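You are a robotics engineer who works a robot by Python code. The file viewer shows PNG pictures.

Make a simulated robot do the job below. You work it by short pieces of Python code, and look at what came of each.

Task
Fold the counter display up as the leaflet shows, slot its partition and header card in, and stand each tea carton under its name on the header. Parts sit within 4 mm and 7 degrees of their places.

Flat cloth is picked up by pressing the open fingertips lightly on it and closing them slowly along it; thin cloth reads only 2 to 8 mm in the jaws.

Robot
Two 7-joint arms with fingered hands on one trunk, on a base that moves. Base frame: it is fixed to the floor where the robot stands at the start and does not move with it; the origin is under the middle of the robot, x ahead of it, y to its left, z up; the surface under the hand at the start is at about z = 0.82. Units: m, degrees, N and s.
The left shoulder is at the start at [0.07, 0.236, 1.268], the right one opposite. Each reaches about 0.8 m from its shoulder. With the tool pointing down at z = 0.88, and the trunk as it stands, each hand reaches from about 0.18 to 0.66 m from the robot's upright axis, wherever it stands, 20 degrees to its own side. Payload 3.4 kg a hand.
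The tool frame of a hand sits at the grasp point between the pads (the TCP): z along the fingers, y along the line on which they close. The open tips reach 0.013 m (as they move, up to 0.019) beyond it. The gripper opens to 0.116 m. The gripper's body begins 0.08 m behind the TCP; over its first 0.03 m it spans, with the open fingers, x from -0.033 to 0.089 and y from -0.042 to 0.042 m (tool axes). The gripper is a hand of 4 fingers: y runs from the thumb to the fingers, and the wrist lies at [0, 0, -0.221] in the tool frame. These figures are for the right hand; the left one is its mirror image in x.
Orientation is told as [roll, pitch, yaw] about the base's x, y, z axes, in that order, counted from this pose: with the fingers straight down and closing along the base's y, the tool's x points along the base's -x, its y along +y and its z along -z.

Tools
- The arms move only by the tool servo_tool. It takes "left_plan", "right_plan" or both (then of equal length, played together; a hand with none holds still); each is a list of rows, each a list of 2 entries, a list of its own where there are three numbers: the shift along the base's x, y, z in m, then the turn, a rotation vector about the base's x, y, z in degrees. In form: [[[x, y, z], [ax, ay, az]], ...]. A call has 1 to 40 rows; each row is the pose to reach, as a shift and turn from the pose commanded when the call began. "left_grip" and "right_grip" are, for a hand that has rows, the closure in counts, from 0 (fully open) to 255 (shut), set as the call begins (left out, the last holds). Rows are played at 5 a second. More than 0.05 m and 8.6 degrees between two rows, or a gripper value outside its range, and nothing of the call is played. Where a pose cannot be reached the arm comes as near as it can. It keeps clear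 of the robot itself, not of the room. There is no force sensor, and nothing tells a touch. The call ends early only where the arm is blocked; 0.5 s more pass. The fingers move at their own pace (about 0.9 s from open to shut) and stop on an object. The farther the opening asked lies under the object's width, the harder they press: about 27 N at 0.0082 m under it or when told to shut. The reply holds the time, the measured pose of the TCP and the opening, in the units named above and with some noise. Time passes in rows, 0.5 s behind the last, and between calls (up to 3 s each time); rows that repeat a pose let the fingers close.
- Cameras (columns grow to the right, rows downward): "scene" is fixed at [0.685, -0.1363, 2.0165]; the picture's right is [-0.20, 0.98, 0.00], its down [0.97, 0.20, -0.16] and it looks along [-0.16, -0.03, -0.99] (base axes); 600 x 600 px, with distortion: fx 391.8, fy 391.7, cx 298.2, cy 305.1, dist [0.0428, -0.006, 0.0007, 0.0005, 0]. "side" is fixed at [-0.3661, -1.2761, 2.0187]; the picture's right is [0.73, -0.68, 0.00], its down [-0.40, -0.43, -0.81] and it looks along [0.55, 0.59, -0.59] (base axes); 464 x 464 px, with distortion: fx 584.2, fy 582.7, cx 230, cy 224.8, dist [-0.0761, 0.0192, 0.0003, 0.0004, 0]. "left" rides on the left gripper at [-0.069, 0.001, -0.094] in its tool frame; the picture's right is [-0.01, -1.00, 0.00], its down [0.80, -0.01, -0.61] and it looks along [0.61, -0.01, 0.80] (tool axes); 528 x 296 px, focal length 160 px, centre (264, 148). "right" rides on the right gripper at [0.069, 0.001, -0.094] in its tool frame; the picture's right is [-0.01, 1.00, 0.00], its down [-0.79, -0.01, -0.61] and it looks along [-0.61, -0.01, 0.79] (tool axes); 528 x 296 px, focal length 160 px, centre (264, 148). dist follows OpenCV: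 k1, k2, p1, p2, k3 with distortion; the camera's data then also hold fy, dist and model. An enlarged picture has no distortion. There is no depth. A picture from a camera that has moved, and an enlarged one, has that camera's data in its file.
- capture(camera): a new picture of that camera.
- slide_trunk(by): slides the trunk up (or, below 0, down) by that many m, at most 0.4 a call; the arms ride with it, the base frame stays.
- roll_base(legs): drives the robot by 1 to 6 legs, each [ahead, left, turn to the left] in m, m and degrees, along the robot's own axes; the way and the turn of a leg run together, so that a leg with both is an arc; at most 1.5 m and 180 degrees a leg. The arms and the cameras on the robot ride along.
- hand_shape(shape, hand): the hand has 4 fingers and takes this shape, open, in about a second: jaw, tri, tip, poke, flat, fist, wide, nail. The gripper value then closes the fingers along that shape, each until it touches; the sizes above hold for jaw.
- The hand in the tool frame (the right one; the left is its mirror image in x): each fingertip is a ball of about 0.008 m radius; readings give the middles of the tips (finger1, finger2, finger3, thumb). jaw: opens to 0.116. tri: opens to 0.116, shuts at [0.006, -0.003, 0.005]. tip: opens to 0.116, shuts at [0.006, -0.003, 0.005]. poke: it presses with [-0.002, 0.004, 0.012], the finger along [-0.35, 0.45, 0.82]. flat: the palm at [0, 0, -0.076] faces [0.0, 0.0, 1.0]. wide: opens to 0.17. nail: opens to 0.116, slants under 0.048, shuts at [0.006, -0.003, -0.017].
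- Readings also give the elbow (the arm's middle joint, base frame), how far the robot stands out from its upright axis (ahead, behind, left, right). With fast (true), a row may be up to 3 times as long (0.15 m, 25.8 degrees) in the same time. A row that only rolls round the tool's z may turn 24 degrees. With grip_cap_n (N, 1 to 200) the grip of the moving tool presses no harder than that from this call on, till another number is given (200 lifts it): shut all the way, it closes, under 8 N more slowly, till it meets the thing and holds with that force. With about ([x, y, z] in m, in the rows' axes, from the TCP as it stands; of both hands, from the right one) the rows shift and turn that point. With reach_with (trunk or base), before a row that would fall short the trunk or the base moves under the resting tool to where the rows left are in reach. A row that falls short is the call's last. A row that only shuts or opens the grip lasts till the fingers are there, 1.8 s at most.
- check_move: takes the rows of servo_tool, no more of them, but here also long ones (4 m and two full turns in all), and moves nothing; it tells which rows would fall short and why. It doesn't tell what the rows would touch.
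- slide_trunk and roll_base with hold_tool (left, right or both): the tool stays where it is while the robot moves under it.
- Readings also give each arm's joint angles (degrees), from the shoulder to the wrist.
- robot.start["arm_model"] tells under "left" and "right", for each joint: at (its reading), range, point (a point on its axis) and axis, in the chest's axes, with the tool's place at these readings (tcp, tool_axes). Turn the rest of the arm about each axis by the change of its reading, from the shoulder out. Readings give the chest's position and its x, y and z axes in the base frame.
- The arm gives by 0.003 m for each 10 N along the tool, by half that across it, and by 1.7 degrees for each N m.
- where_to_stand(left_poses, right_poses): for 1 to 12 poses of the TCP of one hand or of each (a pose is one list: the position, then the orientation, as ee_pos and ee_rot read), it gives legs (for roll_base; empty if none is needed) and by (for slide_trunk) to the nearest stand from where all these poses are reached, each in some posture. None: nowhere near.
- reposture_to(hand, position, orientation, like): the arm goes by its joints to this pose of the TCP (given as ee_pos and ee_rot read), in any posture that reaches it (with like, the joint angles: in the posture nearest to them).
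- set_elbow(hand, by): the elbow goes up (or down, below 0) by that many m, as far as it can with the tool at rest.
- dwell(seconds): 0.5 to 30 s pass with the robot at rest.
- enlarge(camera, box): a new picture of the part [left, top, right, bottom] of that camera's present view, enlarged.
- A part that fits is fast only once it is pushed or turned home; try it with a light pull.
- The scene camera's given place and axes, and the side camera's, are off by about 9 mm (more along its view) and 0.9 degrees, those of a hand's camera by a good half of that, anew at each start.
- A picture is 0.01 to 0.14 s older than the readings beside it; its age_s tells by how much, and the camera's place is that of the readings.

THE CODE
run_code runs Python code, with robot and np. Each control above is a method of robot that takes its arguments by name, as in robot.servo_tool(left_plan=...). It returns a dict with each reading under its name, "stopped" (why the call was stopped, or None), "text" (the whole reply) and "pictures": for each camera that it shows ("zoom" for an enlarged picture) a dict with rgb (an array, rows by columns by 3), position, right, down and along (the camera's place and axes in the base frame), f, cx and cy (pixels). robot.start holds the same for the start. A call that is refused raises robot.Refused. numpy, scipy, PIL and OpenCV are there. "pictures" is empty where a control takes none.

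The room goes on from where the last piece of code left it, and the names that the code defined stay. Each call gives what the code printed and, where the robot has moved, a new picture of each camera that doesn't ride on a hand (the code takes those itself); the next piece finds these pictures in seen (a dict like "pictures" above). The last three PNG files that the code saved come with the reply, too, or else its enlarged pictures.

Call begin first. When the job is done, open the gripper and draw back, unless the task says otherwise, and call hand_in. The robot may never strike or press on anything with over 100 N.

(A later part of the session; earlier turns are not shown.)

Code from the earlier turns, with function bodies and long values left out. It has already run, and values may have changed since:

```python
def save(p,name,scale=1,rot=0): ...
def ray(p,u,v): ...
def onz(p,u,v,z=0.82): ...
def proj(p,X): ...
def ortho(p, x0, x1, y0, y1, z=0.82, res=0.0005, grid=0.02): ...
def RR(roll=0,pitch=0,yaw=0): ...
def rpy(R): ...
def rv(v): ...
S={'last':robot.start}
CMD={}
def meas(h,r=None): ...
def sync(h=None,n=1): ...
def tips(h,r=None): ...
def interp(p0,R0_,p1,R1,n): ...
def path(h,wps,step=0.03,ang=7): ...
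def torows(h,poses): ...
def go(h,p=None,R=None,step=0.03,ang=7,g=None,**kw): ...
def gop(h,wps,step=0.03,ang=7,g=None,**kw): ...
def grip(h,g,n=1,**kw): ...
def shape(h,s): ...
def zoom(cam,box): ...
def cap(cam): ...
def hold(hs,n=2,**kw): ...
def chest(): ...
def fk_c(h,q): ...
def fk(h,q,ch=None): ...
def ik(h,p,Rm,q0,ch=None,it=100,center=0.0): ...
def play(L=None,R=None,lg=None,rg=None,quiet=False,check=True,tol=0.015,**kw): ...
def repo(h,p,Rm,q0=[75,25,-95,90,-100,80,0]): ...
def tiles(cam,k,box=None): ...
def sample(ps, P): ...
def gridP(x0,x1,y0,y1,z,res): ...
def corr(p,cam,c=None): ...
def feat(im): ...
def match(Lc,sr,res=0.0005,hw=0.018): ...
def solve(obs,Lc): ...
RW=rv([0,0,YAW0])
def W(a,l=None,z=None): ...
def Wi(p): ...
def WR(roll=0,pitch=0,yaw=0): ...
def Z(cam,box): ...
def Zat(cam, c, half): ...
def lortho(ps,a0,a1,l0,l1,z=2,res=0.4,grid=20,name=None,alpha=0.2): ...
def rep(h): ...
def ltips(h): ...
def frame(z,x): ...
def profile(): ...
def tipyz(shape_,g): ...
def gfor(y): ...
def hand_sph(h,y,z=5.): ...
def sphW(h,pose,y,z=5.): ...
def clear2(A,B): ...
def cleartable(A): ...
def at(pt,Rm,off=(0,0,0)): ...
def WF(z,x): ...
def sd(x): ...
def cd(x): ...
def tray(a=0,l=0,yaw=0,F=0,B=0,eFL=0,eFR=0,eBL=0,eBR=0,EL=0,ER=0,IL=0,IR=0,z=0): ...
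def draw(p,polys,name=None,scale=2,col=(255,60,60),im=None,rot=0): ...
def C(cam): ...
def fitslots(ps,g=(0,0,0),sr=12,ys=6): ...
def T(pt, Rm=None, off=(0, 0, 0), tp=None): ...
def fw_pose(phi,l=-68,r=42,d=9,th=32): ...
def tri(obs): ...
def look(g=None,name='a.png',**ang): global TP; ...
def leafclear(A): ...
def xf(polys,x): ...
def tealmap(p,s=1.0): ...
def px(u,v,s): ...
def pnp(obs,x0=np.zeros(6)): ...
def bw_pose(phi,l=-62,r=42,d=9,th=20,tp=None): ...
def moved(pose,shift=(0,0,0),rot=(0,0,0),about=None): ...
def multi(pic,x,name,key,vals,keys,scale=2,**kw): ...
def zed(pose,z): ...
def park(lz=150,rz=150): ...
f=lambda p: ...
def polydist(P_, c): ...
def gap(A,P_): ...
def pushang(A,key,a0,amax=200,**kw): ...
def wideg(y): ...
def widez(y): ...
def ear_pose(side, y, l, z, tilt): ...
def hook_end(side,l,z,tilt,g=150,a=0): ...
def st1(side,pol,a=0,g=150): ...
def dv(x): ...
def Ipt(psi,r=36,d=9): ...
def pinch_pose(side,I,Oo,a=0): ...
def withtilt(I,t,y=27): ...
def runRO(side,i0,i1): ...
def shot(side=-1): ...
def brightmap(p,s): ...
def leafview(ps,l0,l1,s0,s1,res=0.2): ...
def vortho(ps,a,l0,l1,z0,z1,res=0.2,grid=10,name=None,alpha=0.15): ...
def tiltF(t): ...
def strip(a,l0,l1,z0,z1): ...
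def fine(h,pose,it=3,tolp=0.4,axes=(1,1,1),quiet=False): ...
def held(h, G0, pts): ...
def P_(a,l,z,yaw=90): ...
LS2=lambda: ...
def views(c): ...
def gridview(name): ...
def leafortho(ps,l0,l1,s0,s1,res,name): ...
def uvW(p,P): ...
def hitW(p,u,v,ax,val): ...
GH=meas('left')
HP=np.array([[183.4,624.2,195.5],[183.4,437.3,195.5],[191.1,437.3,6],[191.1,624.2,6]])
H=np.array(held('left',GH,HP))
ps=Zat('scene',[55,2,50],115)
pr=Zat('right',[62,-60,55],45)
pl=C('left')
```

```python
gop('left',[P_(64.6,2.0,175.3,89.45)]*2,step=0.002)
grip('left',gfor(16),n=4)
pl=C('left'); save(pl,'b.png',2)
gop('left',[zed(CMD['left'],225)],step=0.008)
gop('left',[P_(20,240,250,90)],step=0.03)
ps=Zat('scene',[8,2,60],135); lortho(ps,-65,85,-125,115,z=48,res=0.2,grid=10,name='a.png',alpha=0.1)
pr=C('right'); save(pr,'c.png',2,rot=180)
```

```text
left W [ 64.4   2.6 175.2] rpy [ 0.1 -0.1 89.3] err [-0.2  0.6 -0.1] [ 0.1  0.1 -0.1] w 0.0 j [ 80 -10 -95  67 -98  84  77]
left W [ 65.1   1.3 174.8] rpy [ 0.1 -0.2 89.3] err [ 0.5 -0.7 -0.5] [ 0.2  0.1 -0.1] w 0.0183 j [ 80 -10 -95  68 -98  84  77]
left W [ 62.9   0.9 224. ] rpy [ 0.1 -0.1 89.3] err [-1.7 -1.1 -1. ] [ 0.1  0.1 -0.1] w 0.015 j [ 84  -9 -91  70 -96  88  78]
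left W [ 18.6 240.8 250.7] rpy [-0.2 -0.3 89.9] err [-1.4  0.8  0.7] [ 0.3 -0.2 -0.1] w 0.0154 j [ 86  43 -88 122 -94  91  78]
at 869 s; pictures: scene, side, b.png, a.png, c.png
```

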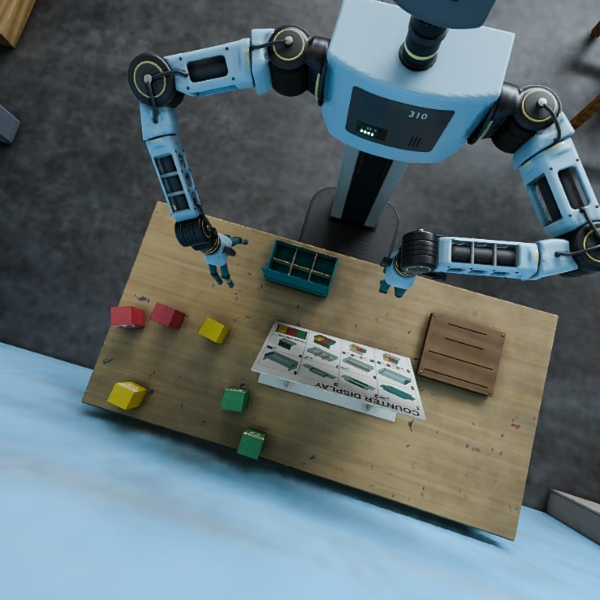

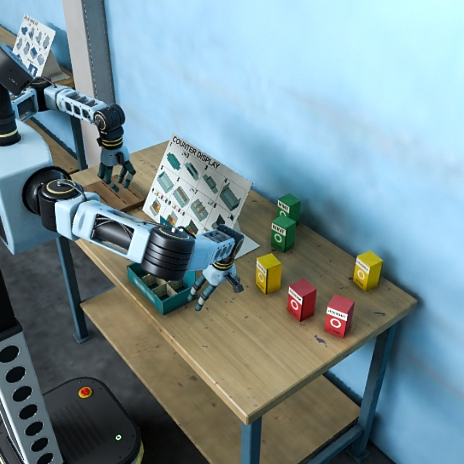

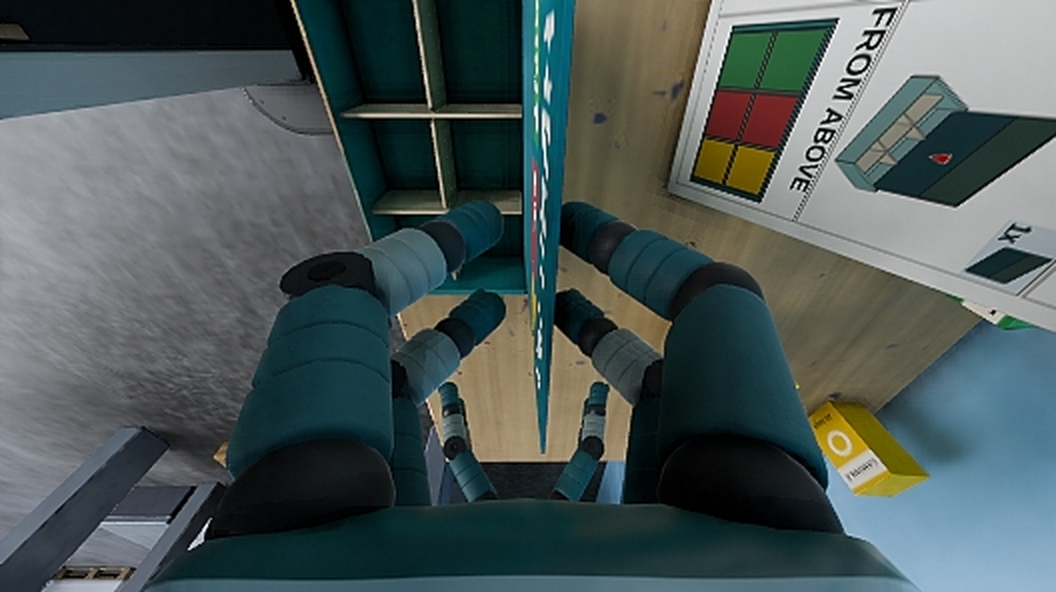

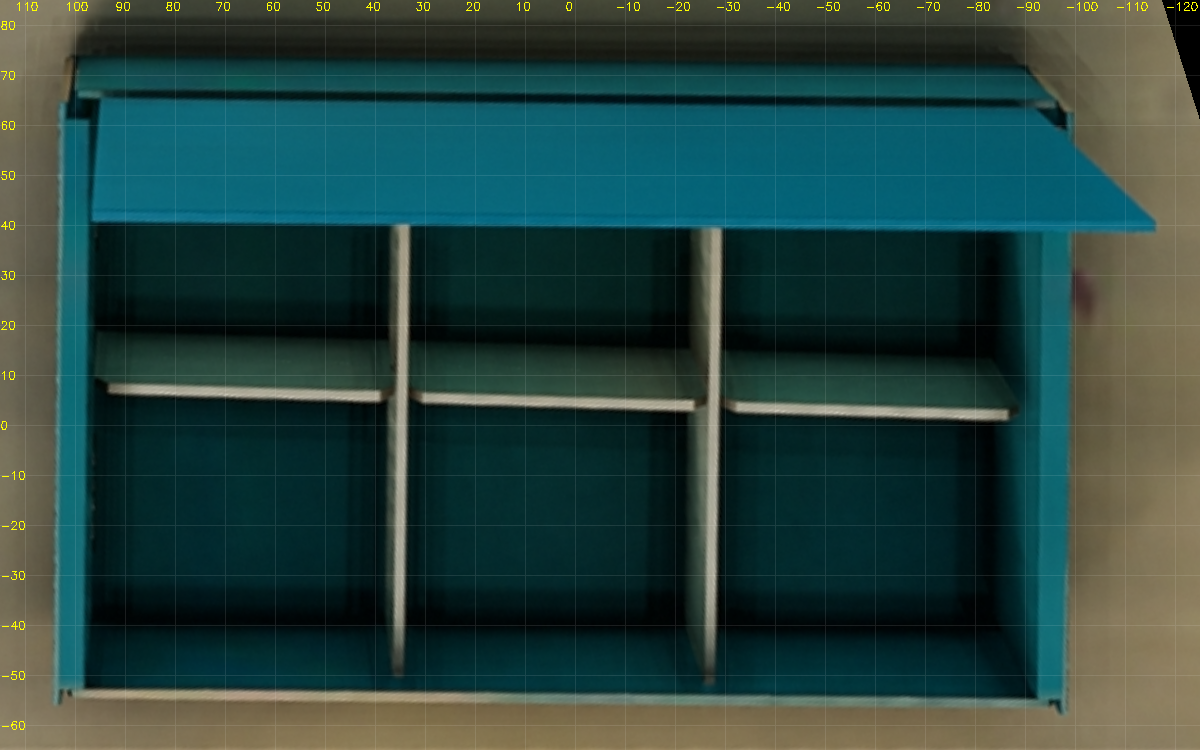

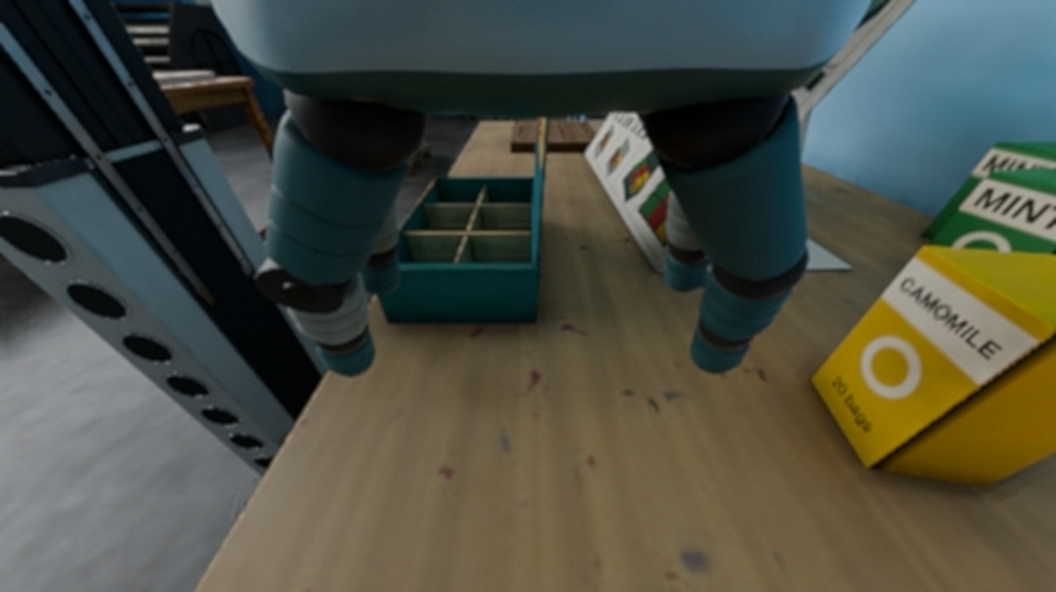

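```python
ps=[corr(p,'scene') for p in tiles('scene',6,[95,290,285,470])]; PSA=ps
lortho(ps,190,600,-530,20,z=95,res=0.4,grid=20,name='a.png',alpha=0.1)
p=Zat('side',[370,-250,50],260); save(p,'b.png',3)
```

```text
at 869 s; pictures: a.png, b.png
```

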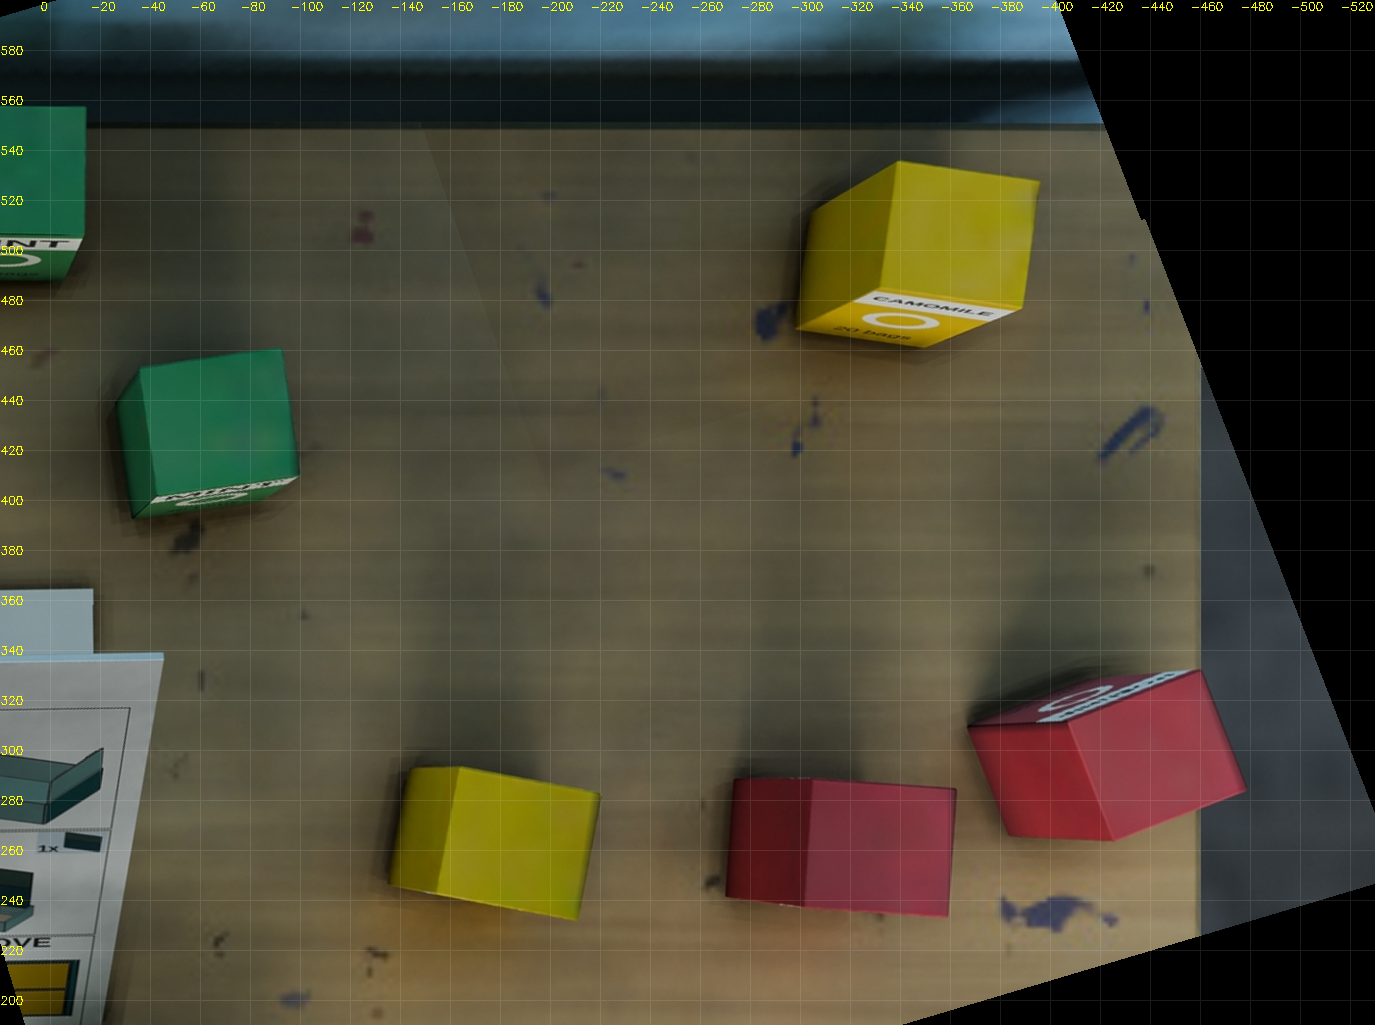

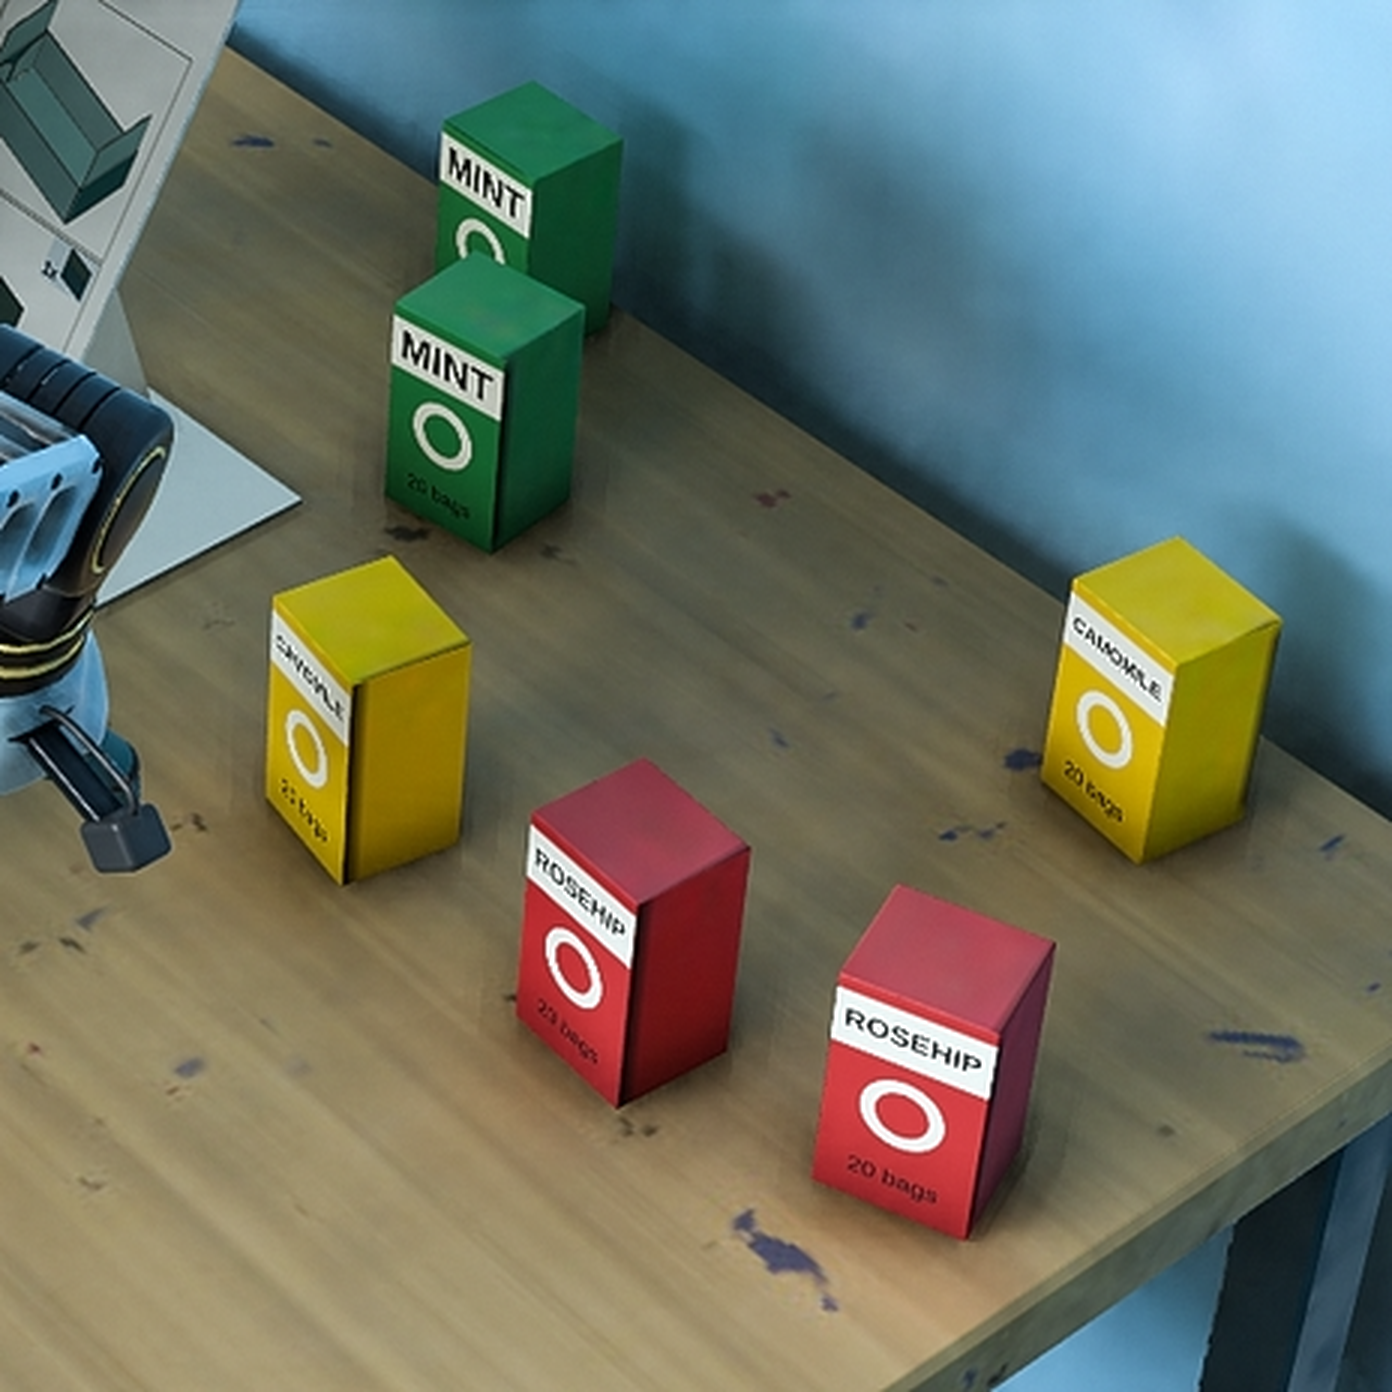

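```python
from scipy.optimize import least_squares
PSIDE=p
pc=C('scene'); camW=Wi(pc['position']); print(camW)
def o2(c,r,z): 
    q=np.array([600-0.4*r,20-0.4*c]); return camW[:2]+(q-camW[:2])*(camW[2]-z)/(camW[2]-95)
obs={'Y1':([(462,767),(601,793),(577,920),(438,893)],{0:(411,769),3:(389,884)}),
'R1':([(812,778),(957,789),(947,917),(803,906)],{0:(735,779),3:(726,896)}),
'R2':([(1068,720),(1201,670),(1246,790),(1114,841)],{0:(968,726),3:(1009,836)}),
'Y2':([(899,160),(1040,181),(1022,308),(880,288)],{0:(813,211),3:(796,329),2:(924,349)}),
'G1':([(140,368),(282,348),(299,476),(157,496)],{0:(116,403),3:(132,518)})}
def rect(a,l,y,w,d):
    c=np.array([[d/2,w/2],[d/2,-w/2],[-d/2,-w/2],[-d/2,w/2]]); return np.array([a,l])+c@np.array([[cd(y),sd(y)],[-sd(y),cd(y)]])
def res(x):
    w,d,h=x[:3]; r=[]
    for i,(k,(t,b)) in enumerate(obs.items()):
        q=rect(*x[3+3*i:6+3*i],w,d)
        for j in range(4): r+=list(o2(*t[j],h)-q[j])
        for j in b: r+=list(o2(*b[j],0)-q[j])
    return r
x0=[57,51,98]+sum([list(np.mean([o2(*c,98) for c in t],0))+[0] for t,b in obs.values()],[])
s=least_squares(res,x0); print(s.x[:3].round(2),np.abs(s.fun).max())
CW,CD_,CH=s.x[:3]
CT={k:s.x[3+3*i:6+3*i].round(1) for i,k in enumerate(obs)}; print(CT)
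def box(a,l,y,z0=0):
    q=rect(a,l,y,CW,CD_); B=[[*v,z0] for v in q]; Tt=[[*v,z0+CH] for v in q]
    return [B,Tt]+[[B[i],Tt[i]] for i in range(4)]
draw(PSIDE,sum([box(*v) for v in CT.values()],[]),'b.png',3)
ps=Zat('scene',[530,15,60],95); lortho(ps,470,640,-60,90,z=98,res=0.2,grid=10,name='a.png',alpha=0.1)
```

```text
[ 288.325    81.1819 1199.6061]
[56.87 51.28 98.54] 0.6895891134620911
{'Y1': array([ 262.7, -186.9,  -10.7]), 'R1': array([ 261. , -330.7,   -4.3]), 'R2': array([ 297.8, -441.2,   20.8]), 'Y2': array([ 505.4, -362.7,   -8.4]), 'G1': array([430.7, -67.3,   7.9])}
at 869 s; pictures: b.png, a.png
```

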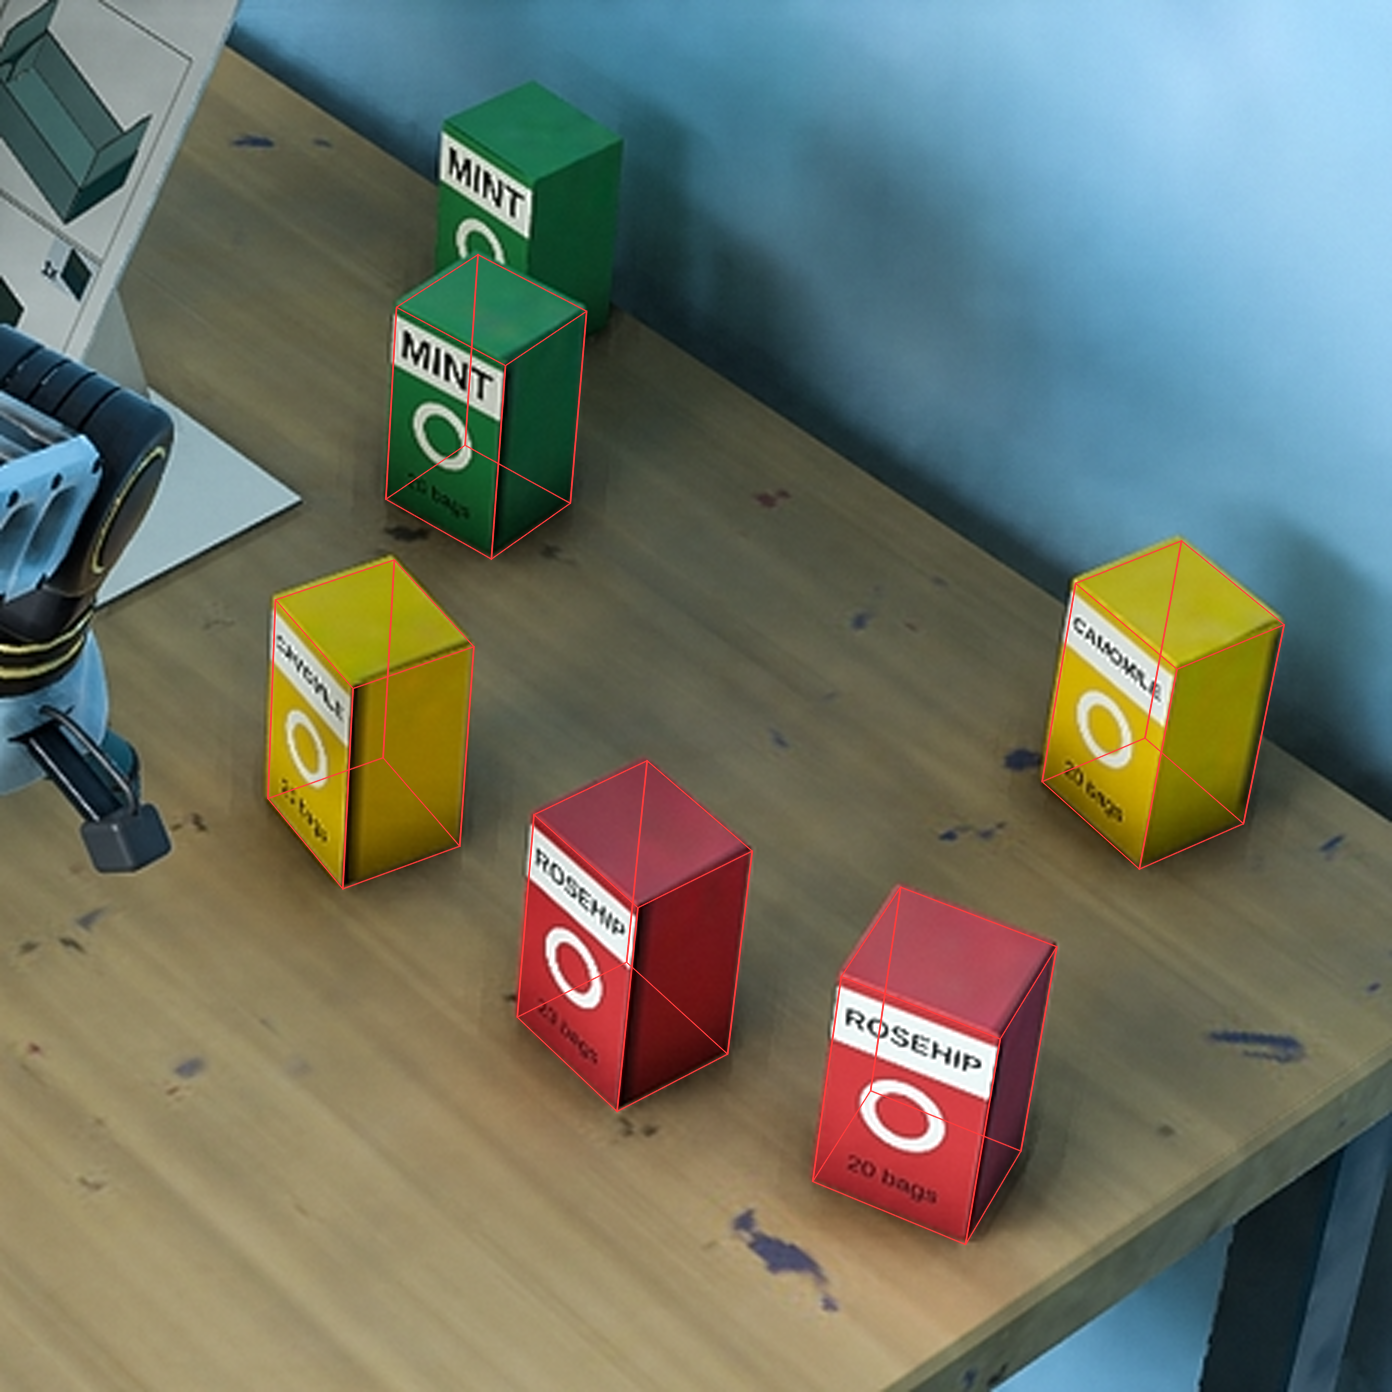

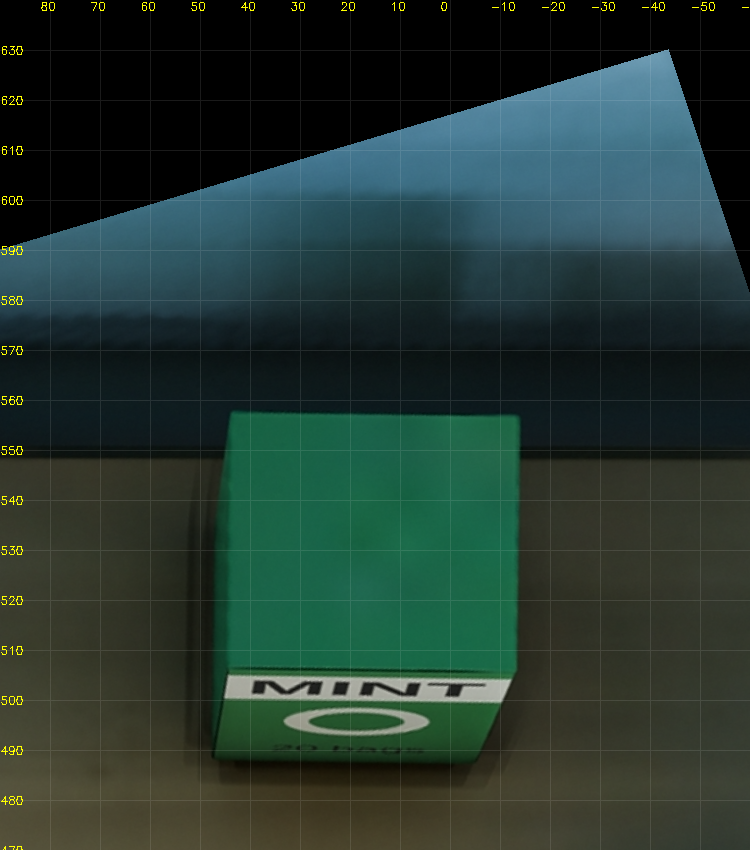

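```python
CT['G2']=np.array([531.6,15.3,-0.8])
r=S['last']; print(r['text'][-1500:])
p=Z('side',[0,230,234,464]); save(p,'a.png',2); PB=p
p=Z('scene',[280,150,420,290]); save(p,'b.png',1.5); PB2=p
print([ (j['range']) for j in robot.start['arm_model']['right']['joints']] if 'joints' in robot.start['arm_model']['right'] else robot.start['arm_model']['right'])
```

```text
clock: 869.3
left_ee_pos: [0.4247, 0.0418, 1.0712]
left_ee_rot: [-0.2, -0.3, 84.3]
left_grip_width: 0.0154
left_shape: jaw
left_fingertips: [[-0.0194, 0.0159, 0.0045], [0.0192, 0.0159, 0.0037], [0.0194, -0.016, 0.0053], [-0.0186, -0.0167, 0.0047]]
left_joint angles: [86.0, 43.1, -88.5, 122.0, -93.5, 90.7, 78.2]
left_elbow: [0.3629, 0.3404, 1.2917]
right_ee_pos: [0.4234, -0.392, 0.9164]
right_ee_rot: [0.0, -14.9, 84.4]
right_grip_width: 0.1148
right_shape: jaw
right_fingertips: [[0.0183, 0.0662, 0.005], [-0.0198, 0.0658, 0.0047], [-0.0183, -0.0662, 0.0045], [0.019, -0.066, 0.0038]]
right_joint angles: [84.1, 72.9, -114.8, 101.6, -83.0, 53.6, 23.3]
right_elbow: [0.1667, -0.5374, 1.2854]
left joints allow a turn about the tool's z of: [250.0, -90.0]
trunk travel left (down, up): [-0.814, 0.126]
robot x, y, heading: [0.0393, -0.0346, -5.1]
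stands out: [0.492, 0.263, 0.462, 0.557]
chest position: [0.0401, -0.0368, 1.3065]
chest axes: [[0.996, -0.089, -0.0024], [0.089, 0.996, 0.0007], [0.0023, -0.0009, 1.0]]
{'at': [29.3, 117.38, -42.61, 85.65, -65.43, 82.27, 67.6], 'range': [[-66.0, 170.0], [-23.0, 147.0], [-147.0, 147.0], [2.0, 144.0], [-164.0, 164.0], [-115.0, 115.0], [-172.0, 172.0]], 'point': [[0.0672, -0.1671, 0.0005], [0.0672, -0.234, 0.0006], [0.0487, -0.3068, 0.0336], [0.0322, -0.4856, 0.1059], [0.1128, -0.547, 0.1051], [0.3019, -0.6251, 0.0782], [0.3021, -0.6252, 0.0232]], 'axis': [[0.0, -1.0, 0.0016], [-0.871, -0.0008, -0.4914], [-0.2259, -0.8874, 0.4019], [0.2685, 0.3399, 0.9013], [0.9166, -0.378, -0.1305], [0.3812, 0.9245, -0.0008], [0.0034, -0.0023, -1.0]], 'slides': [False, False, False, False, False, False, False], 'tcp': [0.3027, -0.6256, -0.1433], 'tool_axes': [[-1.0, 0.0002, -0.0034], [0.0002, 1.0, -0.0023], [0.0034, -0.0023, -1.0]]}
at 869 s; pictures: a.png, b.png
```

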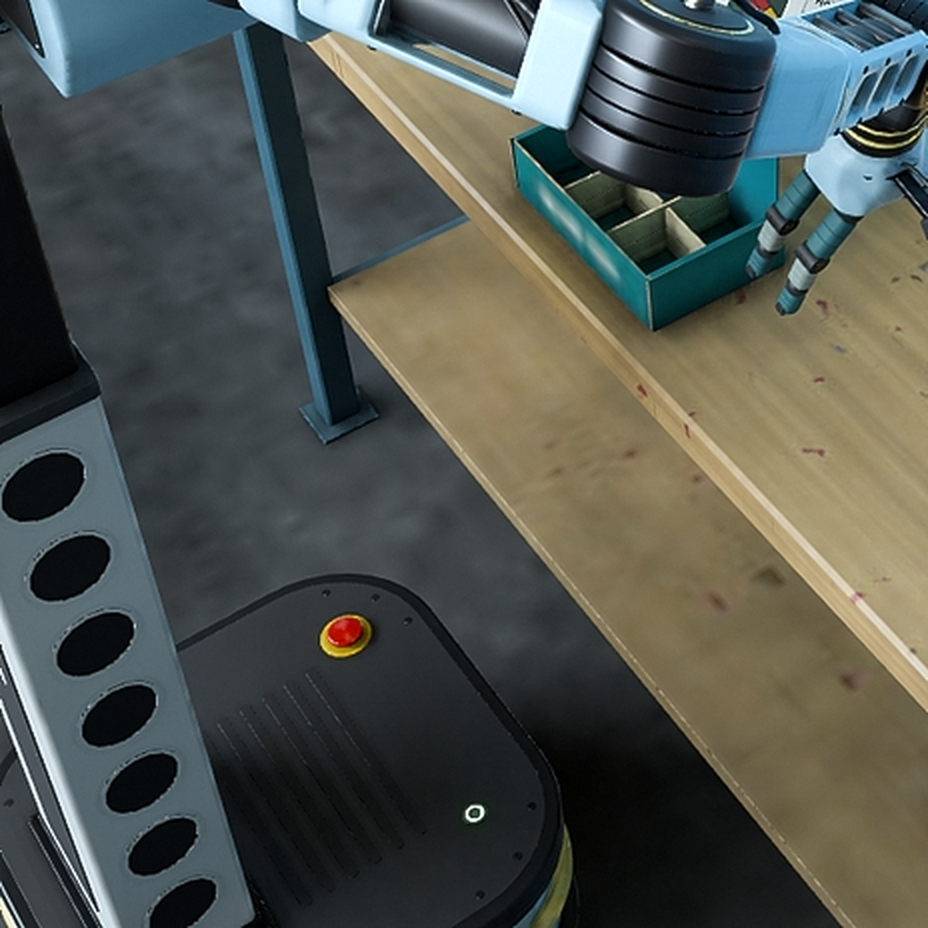

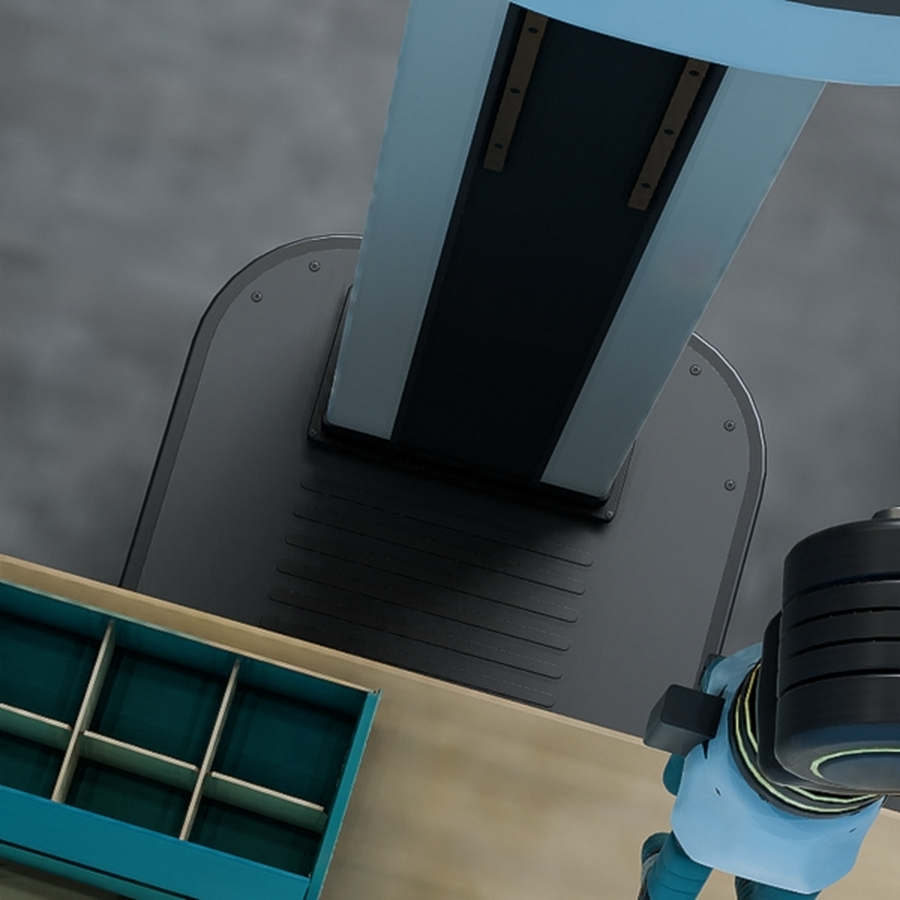

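```python
bw=Wi(np.array([0.0393,-0.0346,0])); print(bw)
for z in [-620,-600,-580,-560,-540]:
    A=hitW(PB,*px(532,805,2),2,z); B=hitW(PB,*px(408,621,2),2,z)
    print(z,A,B,(A[1]+B[1])/2, hitW(PB,*px(500,700,2),2,z), hitW(PB,*px(572,865,2),2,z-40))
print('foot',[hitW(PB,*px(u,v,2),2,-815) for u,v in [(327,441),(379,414),(299,408)]])
print('leg', [hitW(PB,*px(u,v,2),2,-812) for u,v in [(333,424),(360,410),(316,405)]])
for z in [-620,-590,-560,-530]:
    print('shelf',z,hitW(PB,*px(328,288,2),2,z),hitW(PB,*px(848,925,2),2,z))
```

```text
[-357.511   127.1197 -820.5   ]
-620 [-162.7   13.3 -620. ] [-154.1  265.7 -620. ] 139.5 [-129.   129.9 -620. ] [-154.9  -36.8 -660. ]
-600 [-168.     0.5 -600. ] [-159.5  250.1 -600. ] 125.3 [-134.7  115.8 -600. ] [-160.2  -48.8 -640. ]
-580 [-173.3  -12.4 -580. ] [-164.9  234.5 -580. ] 111.05 [-140.4  101.7 -580. ] [-165.5  -60.8 -620. ]
-560 [-178.6  -25.2 -560. ] [-170.3  218.9 -560. ] 96.85000000000001 [-146.1   87.5 -560. ] [-170.8  -72.9 -600. ]
-540 [-183.9  -38.  -540. ] [-175.7  203.3 -540. ] 82.65 [-151.7   73.4 -540. ] [-176.1  -84.9 -580. ]
foot [array([ -53.1,  709.3, -815. ]), array([  15.2,  710.1, -815. ]), array([ -55.7,  777.9, -815. ])]
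leg [array([ -36.2,  726.6, -812. ]), array([  -0.7,  727.1, -812. ]), array([ -38.4,  766.9, -812. ])]
shelf -620 [  -4.   740.9 -620. ] [  -7.4 -257.7 -620. ]
shelf -590 [ -14.6  709.7 -590. ] [ -17.9 -272.5 -590. ]
shelf -560 [ -25.2  678.4 -560. ] [ -28.5 -287.3 -560. ]
shelf -530 [ -35.8  647.1 -530. ] [ -39. -302. -530.]
at 869 s; pictures: none, as the robot has not moved
```

```python
def chW(a,l,hd,zc):
    p=W(np.array([a,l,0.])); p[2]=zc; return (p,RW@rv([0,0,hd]))
def ext(hd): return 153*abs(cd(hd))+100*abs(sd(hd))+110
def cgrip(c,tilt=0,depth=14,yawadd=0,z0=0,fw=0):
    # right hand closing along the carton's l, camera on the robot's side (yawadd=0); tip centre 'depth' under the top
    a,l,y=c
    Rm=RW@rv([0,0,y])@rv([0,-tilt,0])@RW.T@WR(0,0,yawadd)
    return at([a-fw*cd(y),l-fw*sd(y),z0+CH-depth],Rm,(0,0,5))
def armsph(h,q,ch):
    p,Rm,pts,axs=fk(h,q,ch); P=Wi(np.array([pts[1],pts[3],pts[5],p-Rm[:,2]*0.11]))
    c=[];r=[]
    for i,rr in enumerate([65,55,48]):
        for t in np.linspace(0,1,8): c.append(P[i]+(P[i+1]-P[i])*t); r.append(rr)
    return np.array(c),np.array(r)
def hdrclear(A):
    c,r_=A; q=np.stack([np.clip(c[:,0],-55,73),np.clip(c[:,1],-99,104),np.clip(c[:,2],0,192)],1); return (np.linalg.norm(c-q,axis=1)-r_).min()
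g=cgrip(CT['G2'],20); print(Wi(g[0]),(RW.T@g[1]).round(2))
out=[]
for hd in [30,45,60,75,90]:
  ba=-10-35-ext(hd)
  for sl in [-100,-170,-240]:
    bl=sl-(67*sd(hd)-234*cd(hd))
    for zc in [1.22,1.30]:
      ch=chW(ba,bl,hd,zc)
      for tilt in [0,10,20,30,40]:
        g=cgrip(CT['G2'],tilt,depth=14+19*sd(tilt))
        q,e,m=ik('right',g[0],g[1],[80,70,-90,50,-90,85,0],ch,it=60,center=0.1)
        if e<1e-3 and q[3]>22:
            A=armsph('right',q,ch); print(hd,round(ba),round(bl),sl,zc,'tilt',tilt,q.round(0),'leaf',leafclear(A).round(0),'hdr',hdrclear(A).round(0)); break
```

```text
[529.8901  15.3239  89.2379] [[-0.94  0.01  0.34]
 [ 0.01  1.   -0.  ]
 [-0.34  0.   -0.94]]
45 -334 18 -100 1.22 tilt 30 [  74.   51.  -88.   36. -106.   51.  130.] leaf -25.0 hdr 101.0
45 -334 18 -100 1.3 tilt 40 [  61.   46.  -88.   32. -121.   33.  146.] leaf -34.0 hdr 132.0
45 -334 -52 -170 1.22 tilt 40 [  72.   45.  -88.   40. -125.   46.  150.] leaf -41.0 hdr 99.0
60 -318 -41 -100 1.22 tilt 20 [ 70.  69. -85.  42. -97.  60. 128.] leaf 4.0 hdr 120.0
60 -318 -41 -100 1.3 tilt 30 [  56.   66.  -85.   45. -108.   41.  144.] leaf -5.0 hdr 173.0
60 -318 -111 -170 1.22 tilt 30 [  70.   64.  -85.   49. -114.   55.  146.] leaf -16.0 hdr 126.0
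60 -318 -111 -170 1.3 tilt 30 [  62.   51.  -89.   29. -105.   43.  141.] leaf -10.0 hdr 159.0
60 -318 -181 -240 1.22 tilt 30 [  75.   44.  -90.   23. -107.   54.  139.] leaf -23.0 hdr 115.0
75 -291 -104 -100 1.22 tilt 10 [ 64.  83. -83.  41. -83.  67. 124.] leaf 31.0 hdr 133.0
75 -291 -104 -100 1.3 tilt 20 [ 49.  82. -87.  49. -85.  44. 138.] leaf 35.0 hdr 201.0
75 -291 -174 -170 1.22 tilt 20 [ 66.  80. -84.  51. -98.  60. 142.] leaf 20.0 hdr 142.0
75 -291 -174 -170 1.3 tilt 20 [ 56.  69. -86.  35. -89.  50. 137.] leaf 28.0 hdr 188.0
75 -291 -244 -240 1.22 tilt 20 [ 72.  61. -87.  28. -98.  63. 136.] leaf 9.0 hdr 138.0
75 -291 -244 -240 1.3 tilt 30 [  59.   58.  -87.   31. -106.   46.  152.] leaf -5.0 hdr 179.0
90 -255 -167 -100 1.22 tilt 0 [ 51.  91. -89.  31. -56.  72. 115.] leaf 46.0 hdr 139.0
90 -255 -167 -100 1.3 tilt 10 [ 37.  91. -94.  45. -49.  46. 123.] leaf 68.0 hdr 216.0
90 -255 -237 -170 1.22 tilt 10 [ 57.  92. -85.  46. -76.  64. 134.] leaf 47.0 hdr 150.0
90 -255 -237 -170 1.3 tilt 10 [ 45.  78. -87.  29. -62.  56. 126.] leaf 52.0 hdr 199.0
90 -255 -307 -240 1.22 tilt 20 [ 62.  85. -84.  48. -94.  61. 149.] leaf 30.0 hdr 168.0
90 -255 -307 -240 1.3 tilt 20 [ 52.  72. -87.  30. -83.  50. 143.] leaf 31.0 hdr 202.0
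at 869 s; pictures: none, as the robot has not moved
```

```python
ST={'G1':(150,-250,0),'G2':(140,-390,0),'Y2':(380,-260,0)}
for zc in [1.24,1.28]:
  ch=chW(-285,-180,90,zc)
  for k in ['G1','G2','Y2']:
    for tilt in [0,10,15,20,25]:
        g=cgrip(CT[k],tilt,depth=14+19*sd(tilt)); g2=cgrip(CT[k],tilt,depth=14+19*sd(tilt),z0=130)
        q,e,m=ik('right',g[0],g[1],[60,85,-85,45,-80,64,130],ch,it=60,center=0.1)
        q2,e2,m2=ik('right',g2[0],g2[1],q,ch,it=60,center=0.1)
        g3=cgrip(ST[k],tilt,depth=14+19*sd(tilt)); q3,e3,m3=ik('right',g3[0],g3[1],q,ch,it=60,center=0.1)
        if e<1e-3:
            A=armsph('right',q,ch); print(zc,k,'tilt',tilt,q.round(0),'leaf',leafclear(A).round(0),'| up',e2<1e-3,q2.round(0)[3],'| stage',e3<1e-3,q3.round(0))
```

```text
1.24 G1 tilt 0 [ 39. 116. -96.  74. -46.  50. 112.] leaf 59.0 | up True 78.0 | stage False [  27.  146. -132.  137.  -29.    4.   84.]
1.24 G1 tilt 10 [ 35. 121. -96.  87. -55.  34. 123.] leaf 32.0 | up True 91.0 | stage True [ -17.  124. -115.  142.  -64.  -44.  136.]
1.24 G1 tilt 15 [ 29. 122. -95.  92. -60.  25. 131.] leaf 18.0 | up True 97.0 | stage False [ -22.  119. -111.  143.  -55.  -54.  130.]
1.24 G1 tilt 20 [ 25. 123. -94.  97. -74.  18. 146.] leaf 7.0 | up True 103.0 | stage False [ -24.  115. -109.  143.  -49.  -62.  125.]
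1.24 G1 tilt 25 [  66.  129. -110.  101. -111.   36.  160.] leaf 1.0 | up True 107.0 | stage False [  62.  146. -146.  143. -163.   29.  171.]
1.24 G2 tilt 10 [ 40.  89. -82.  32. -58.  60. 119.] leaf 38.0 | up True 43.0 | stage False [  45.  146. -146.  127.   12.    8.    8.]
1.24 G2 tilt 15 [ 38.  96. -84.  46. -62.  50. 128.] leaf 40.0 | up True 54.0 | stage True [ -38.   89. -119.  122.  -64.  -80.  142.]
1.24 G2 tilt 20 [ 36.  99. -84.  56. -69.  43. 137.] leaf 35.0 | up True 63.0 | stage True [ -41.   86. -115.  123.  -58.  -85.  138.]
1.24 G2 tilt 25 [ 35. 102. -85.  63. -79.  37. 149.] leaf 23.0 | up True 71.0 | stage True [ -13.   80. -143.  124.  -49.  -94.  138.]
1.24 Y2 tilt 15 [  99.  134. -117.   36.  -77.   58.   89.] leaf 245.0 | up True 46.0 | stage True [  45.  140. -125.   99.  -43.   17.  101.]
1.24 Y2 tilt 20 [  91.  138. -122.   48.  -70.   47.   94.] leaf 257.0 | up True 56.0 | stage True [  42.  139. -126.  103.  -47.    7.  106.]
1.24 Y2 tilt 25 [  85.  140. -127.   56.  -65.   35.   98.] leaf 260.0 | up True 65.0 | stage True [  36.  136. -128.  107.  -57.   -6.  120.]
1.28 G1 tilt 0 [ 34. 109. -99.  70. -38.  45. 108.] leaf 61.0 | up True 78.0 | stage True [  31.  139. -136.  133.  -46.   -3.  103.]
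1.28 G1 tilt 10 [ 30. 114. -98.  83. -49.  28. 120.] leaf 32.0 | up True 91.0 | stage True [ -16.  115. -111.  138.  -54.  -45.  131.]
1.28 G1 tilt 15 [ 23. 115. -95.  88. -55.  19. 129.] leaf 18.0 | up True 97.0 | stage True [ -22.  111. -106.  139.  -47.  -55.  126.]
1.28 G1 tilt 20 [ 16. 116. -93.  93. -74.  11. 150.] leaf 7.0 | up True 102.0 | stage True [ -26.  107. -102.  141.  -41.  -63.  122.]
1.28 G1 tilt 25 [  82.  128. -121.   97. -119.   39.  160.] leaf 1.0 | up True 107.0 | stage False [  71.  146. -146.  143. -163.   35.  171.]
1.28 G2 tilt 10 [ 36.  77. -83.  15. -51.  60. 111.] leaf 33.0 | up True 42.0 | stage False [  55.  146. -146.  126.  -43.    2.   59.]
1.28 G2 tilt 15 [ 33.  89. -85.  39. -56.  47. 124.] leaf 43.0 | up True 54.0 | stage True [ -37.   85. -113.  118.  -59.  -76.  140.]
1.28 G2 tilt 20 [ 32.  93. -85.  50. -64.  39. 135.] leaf 38.0 | up True 63.0 | stage True [ -39.   82. -111.  119.  -54.  -81.  136.]
1.28 G2 tilt 25 [ 30.  96. -85.  57. -75.  33. 148.] leaf 27.0 | up True 70.0 | stage False [  -6.   73. -146.  119.  -42.  -92.  140.]
1.28 Y2 tilt 15 [ 114.  131. -114.   23.  -90.   59.   83.] leaf 228.0 | up True 45.0 | stage True [  54.  136. -131.   95.  -56.   15.  111.]
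1.28 Y2 tilt 20 [ 104.  138. -122.   40.  -81.   48.   92.] leaf 252.0 | up True 56.0 | stage True [  48.  133. -132.   99.  -62.    3.  121.]
1.28 Y2 tilt 25 [  98.  140. -127.   49.  -76.   37.   97.] leaf 259.0 | up True 64.0 | stage False [  67.  146. -132.  102. -119.   17.  160.]
at 869 s; pictures: none, as the robot has not moved
```

```python
gop('right',[(W([40,-230,200]),WR(0,0,90)),(W([10,-300,330]),WR(0,0,50)),(W([-70,-400,330]),WR(0,0,-20)),(W([-160,-460,330]),WR(0,0,-90))],g=gfor(50),step=0.035,ang=8)
gop('left',[P_(-20,330,300,90)])
print(S['last']['stands out'],S['last']['chest position'],S['last']['right_elbow'])
```

```text
Traceback (most recent call last):
  File "code101", line 1, in <module>
    gop('right',[(W([40,-230,200]),WR(0,0,90)),(W([10,-300,330]),WR(0,0,50)),(W([-70,-400,330]),WR(0,0,-20)),(W([-160,-460,330]),WR(0,0,-90))],g=gfor(50),step=0.035,ang=8)
    ~~~^^^^^^^^^^^^^^^^^^^^^^^^^^^^^^^^^^^^^^^^^^^^^^^^^^^^^^^^^^^^^^^^^^^^^^^^^^^^^^^^^^^^^^^^^^^^^^^^^^^^^^^^^^^^^^^^^^^^^^^^^^^^^^^^^^^^^^^^^^^^^^^^^^^^^^^^^^^^^^^^^^^^
  File "code6", line 45, in gop
    return play(L=ps,lg=g,**kw) if h=='left' else play(R=ps,rg=g,**kw)
                                                  ~~~~^^^^^^^^^^^^^^^^
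  File "code10", line 15, in play
    raise RuntimeError('CHECK: '+c['text'])
RuntimeError: CHECK: right hand would fall short: row 27 (row 27: joint 7 at its end (1 is at the shoulder); short by 0.001 m and 25.0 degrees; another posture of the arm reaches the last pose; with reach_with the robot looks for a place from which the rows are in reach)
right fingertips at the last pose, as now bent (base frame): [[0.246, -0.626, 1.146], [0.242, -0.664, 1.146], [0.111, -0.651, 1.146], [0.115, -0.613, 1.147]]
at 869 s; pictures: scene, side
```

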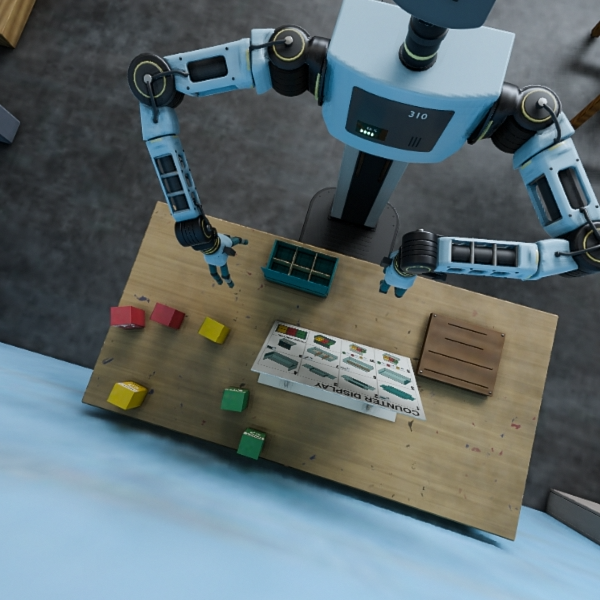

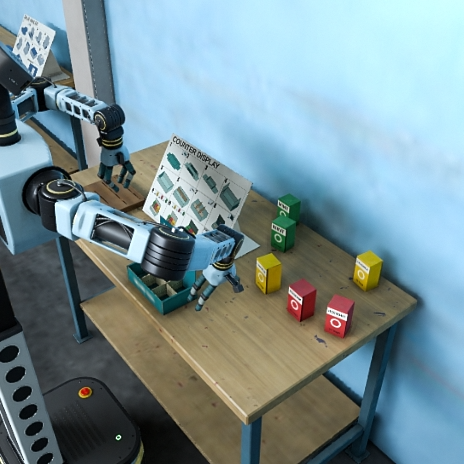

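```python
gop('right',[(W([40,-230,200]),WR(0,0,90)),(W([30,-340,300]),WR(0,0,50)),(W([-80,-500,300]),WR(0,0,-20)),(W([-250,-580,300]),WR(0,0,-90))],g=gfor(50),step=0.035,ang=8)
gop('left',[P_(-20,330,300,90)])
print(S['last']['stands out'],S['last']['chest position'],Wi(np.array(S['last']['right_elbow'])))
```

```text
Traceback (most recent call last):
  File "code102", line 1, in <module>
    gop('right',[(W([40,-230,200]),WR(0,0,90)),(W([30,-340,300]),WR(0,0,50)),(W([-80,-500,300]),WR(0,0,-20)),(W([-250,-580,300]),WR(0,0,-90))],g=gfor(50),step=0.035,ang=8)
    ~~~^^^^^^^^^^^^^^^^^^^^^^^^^^^^^^^^^^^^^^^^^^^^^^^^^^^^^^^^^^^^^^^^^^^^^^^^^^^^^^^^^^^^^^^^^^^^^^^^^^^^^^^^^^^^^^^^^^^^^^^^^^^^^^^^^^^^^^^^^^^^^^^^^^^^^^^^^^^^^^^^^^^^
  File "code6", line 45, in gop
    return play(L=ps,lg=g,**kw) if h=='left' else play(R=ps,rg=g,**kw)
                                                  ~~~~^^^^^^^^^^^^^^^^
  File "code10", line 15, in play
    raise RuntimeError('CHECK: '+c['text'])
RuntimeError: CHECK: right hand would fall short: row 27 (row 27: joint 7 at its end (1 is at the shoulder); short by 0.006 m and 54.0 degrees; another posture of the arm reaches the last pose; with reach_with the robot looks for a place from which the rows are in reach)
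right fingertips at the last pose, as now bent (base frame): [[0.145, -0.737, 1.116], [0.141, -0.774, 1.116], [0.01, -0.762, 1.116], [0.013, -0.724, 1.117]]
at 869 s; pictures: scene, side
```

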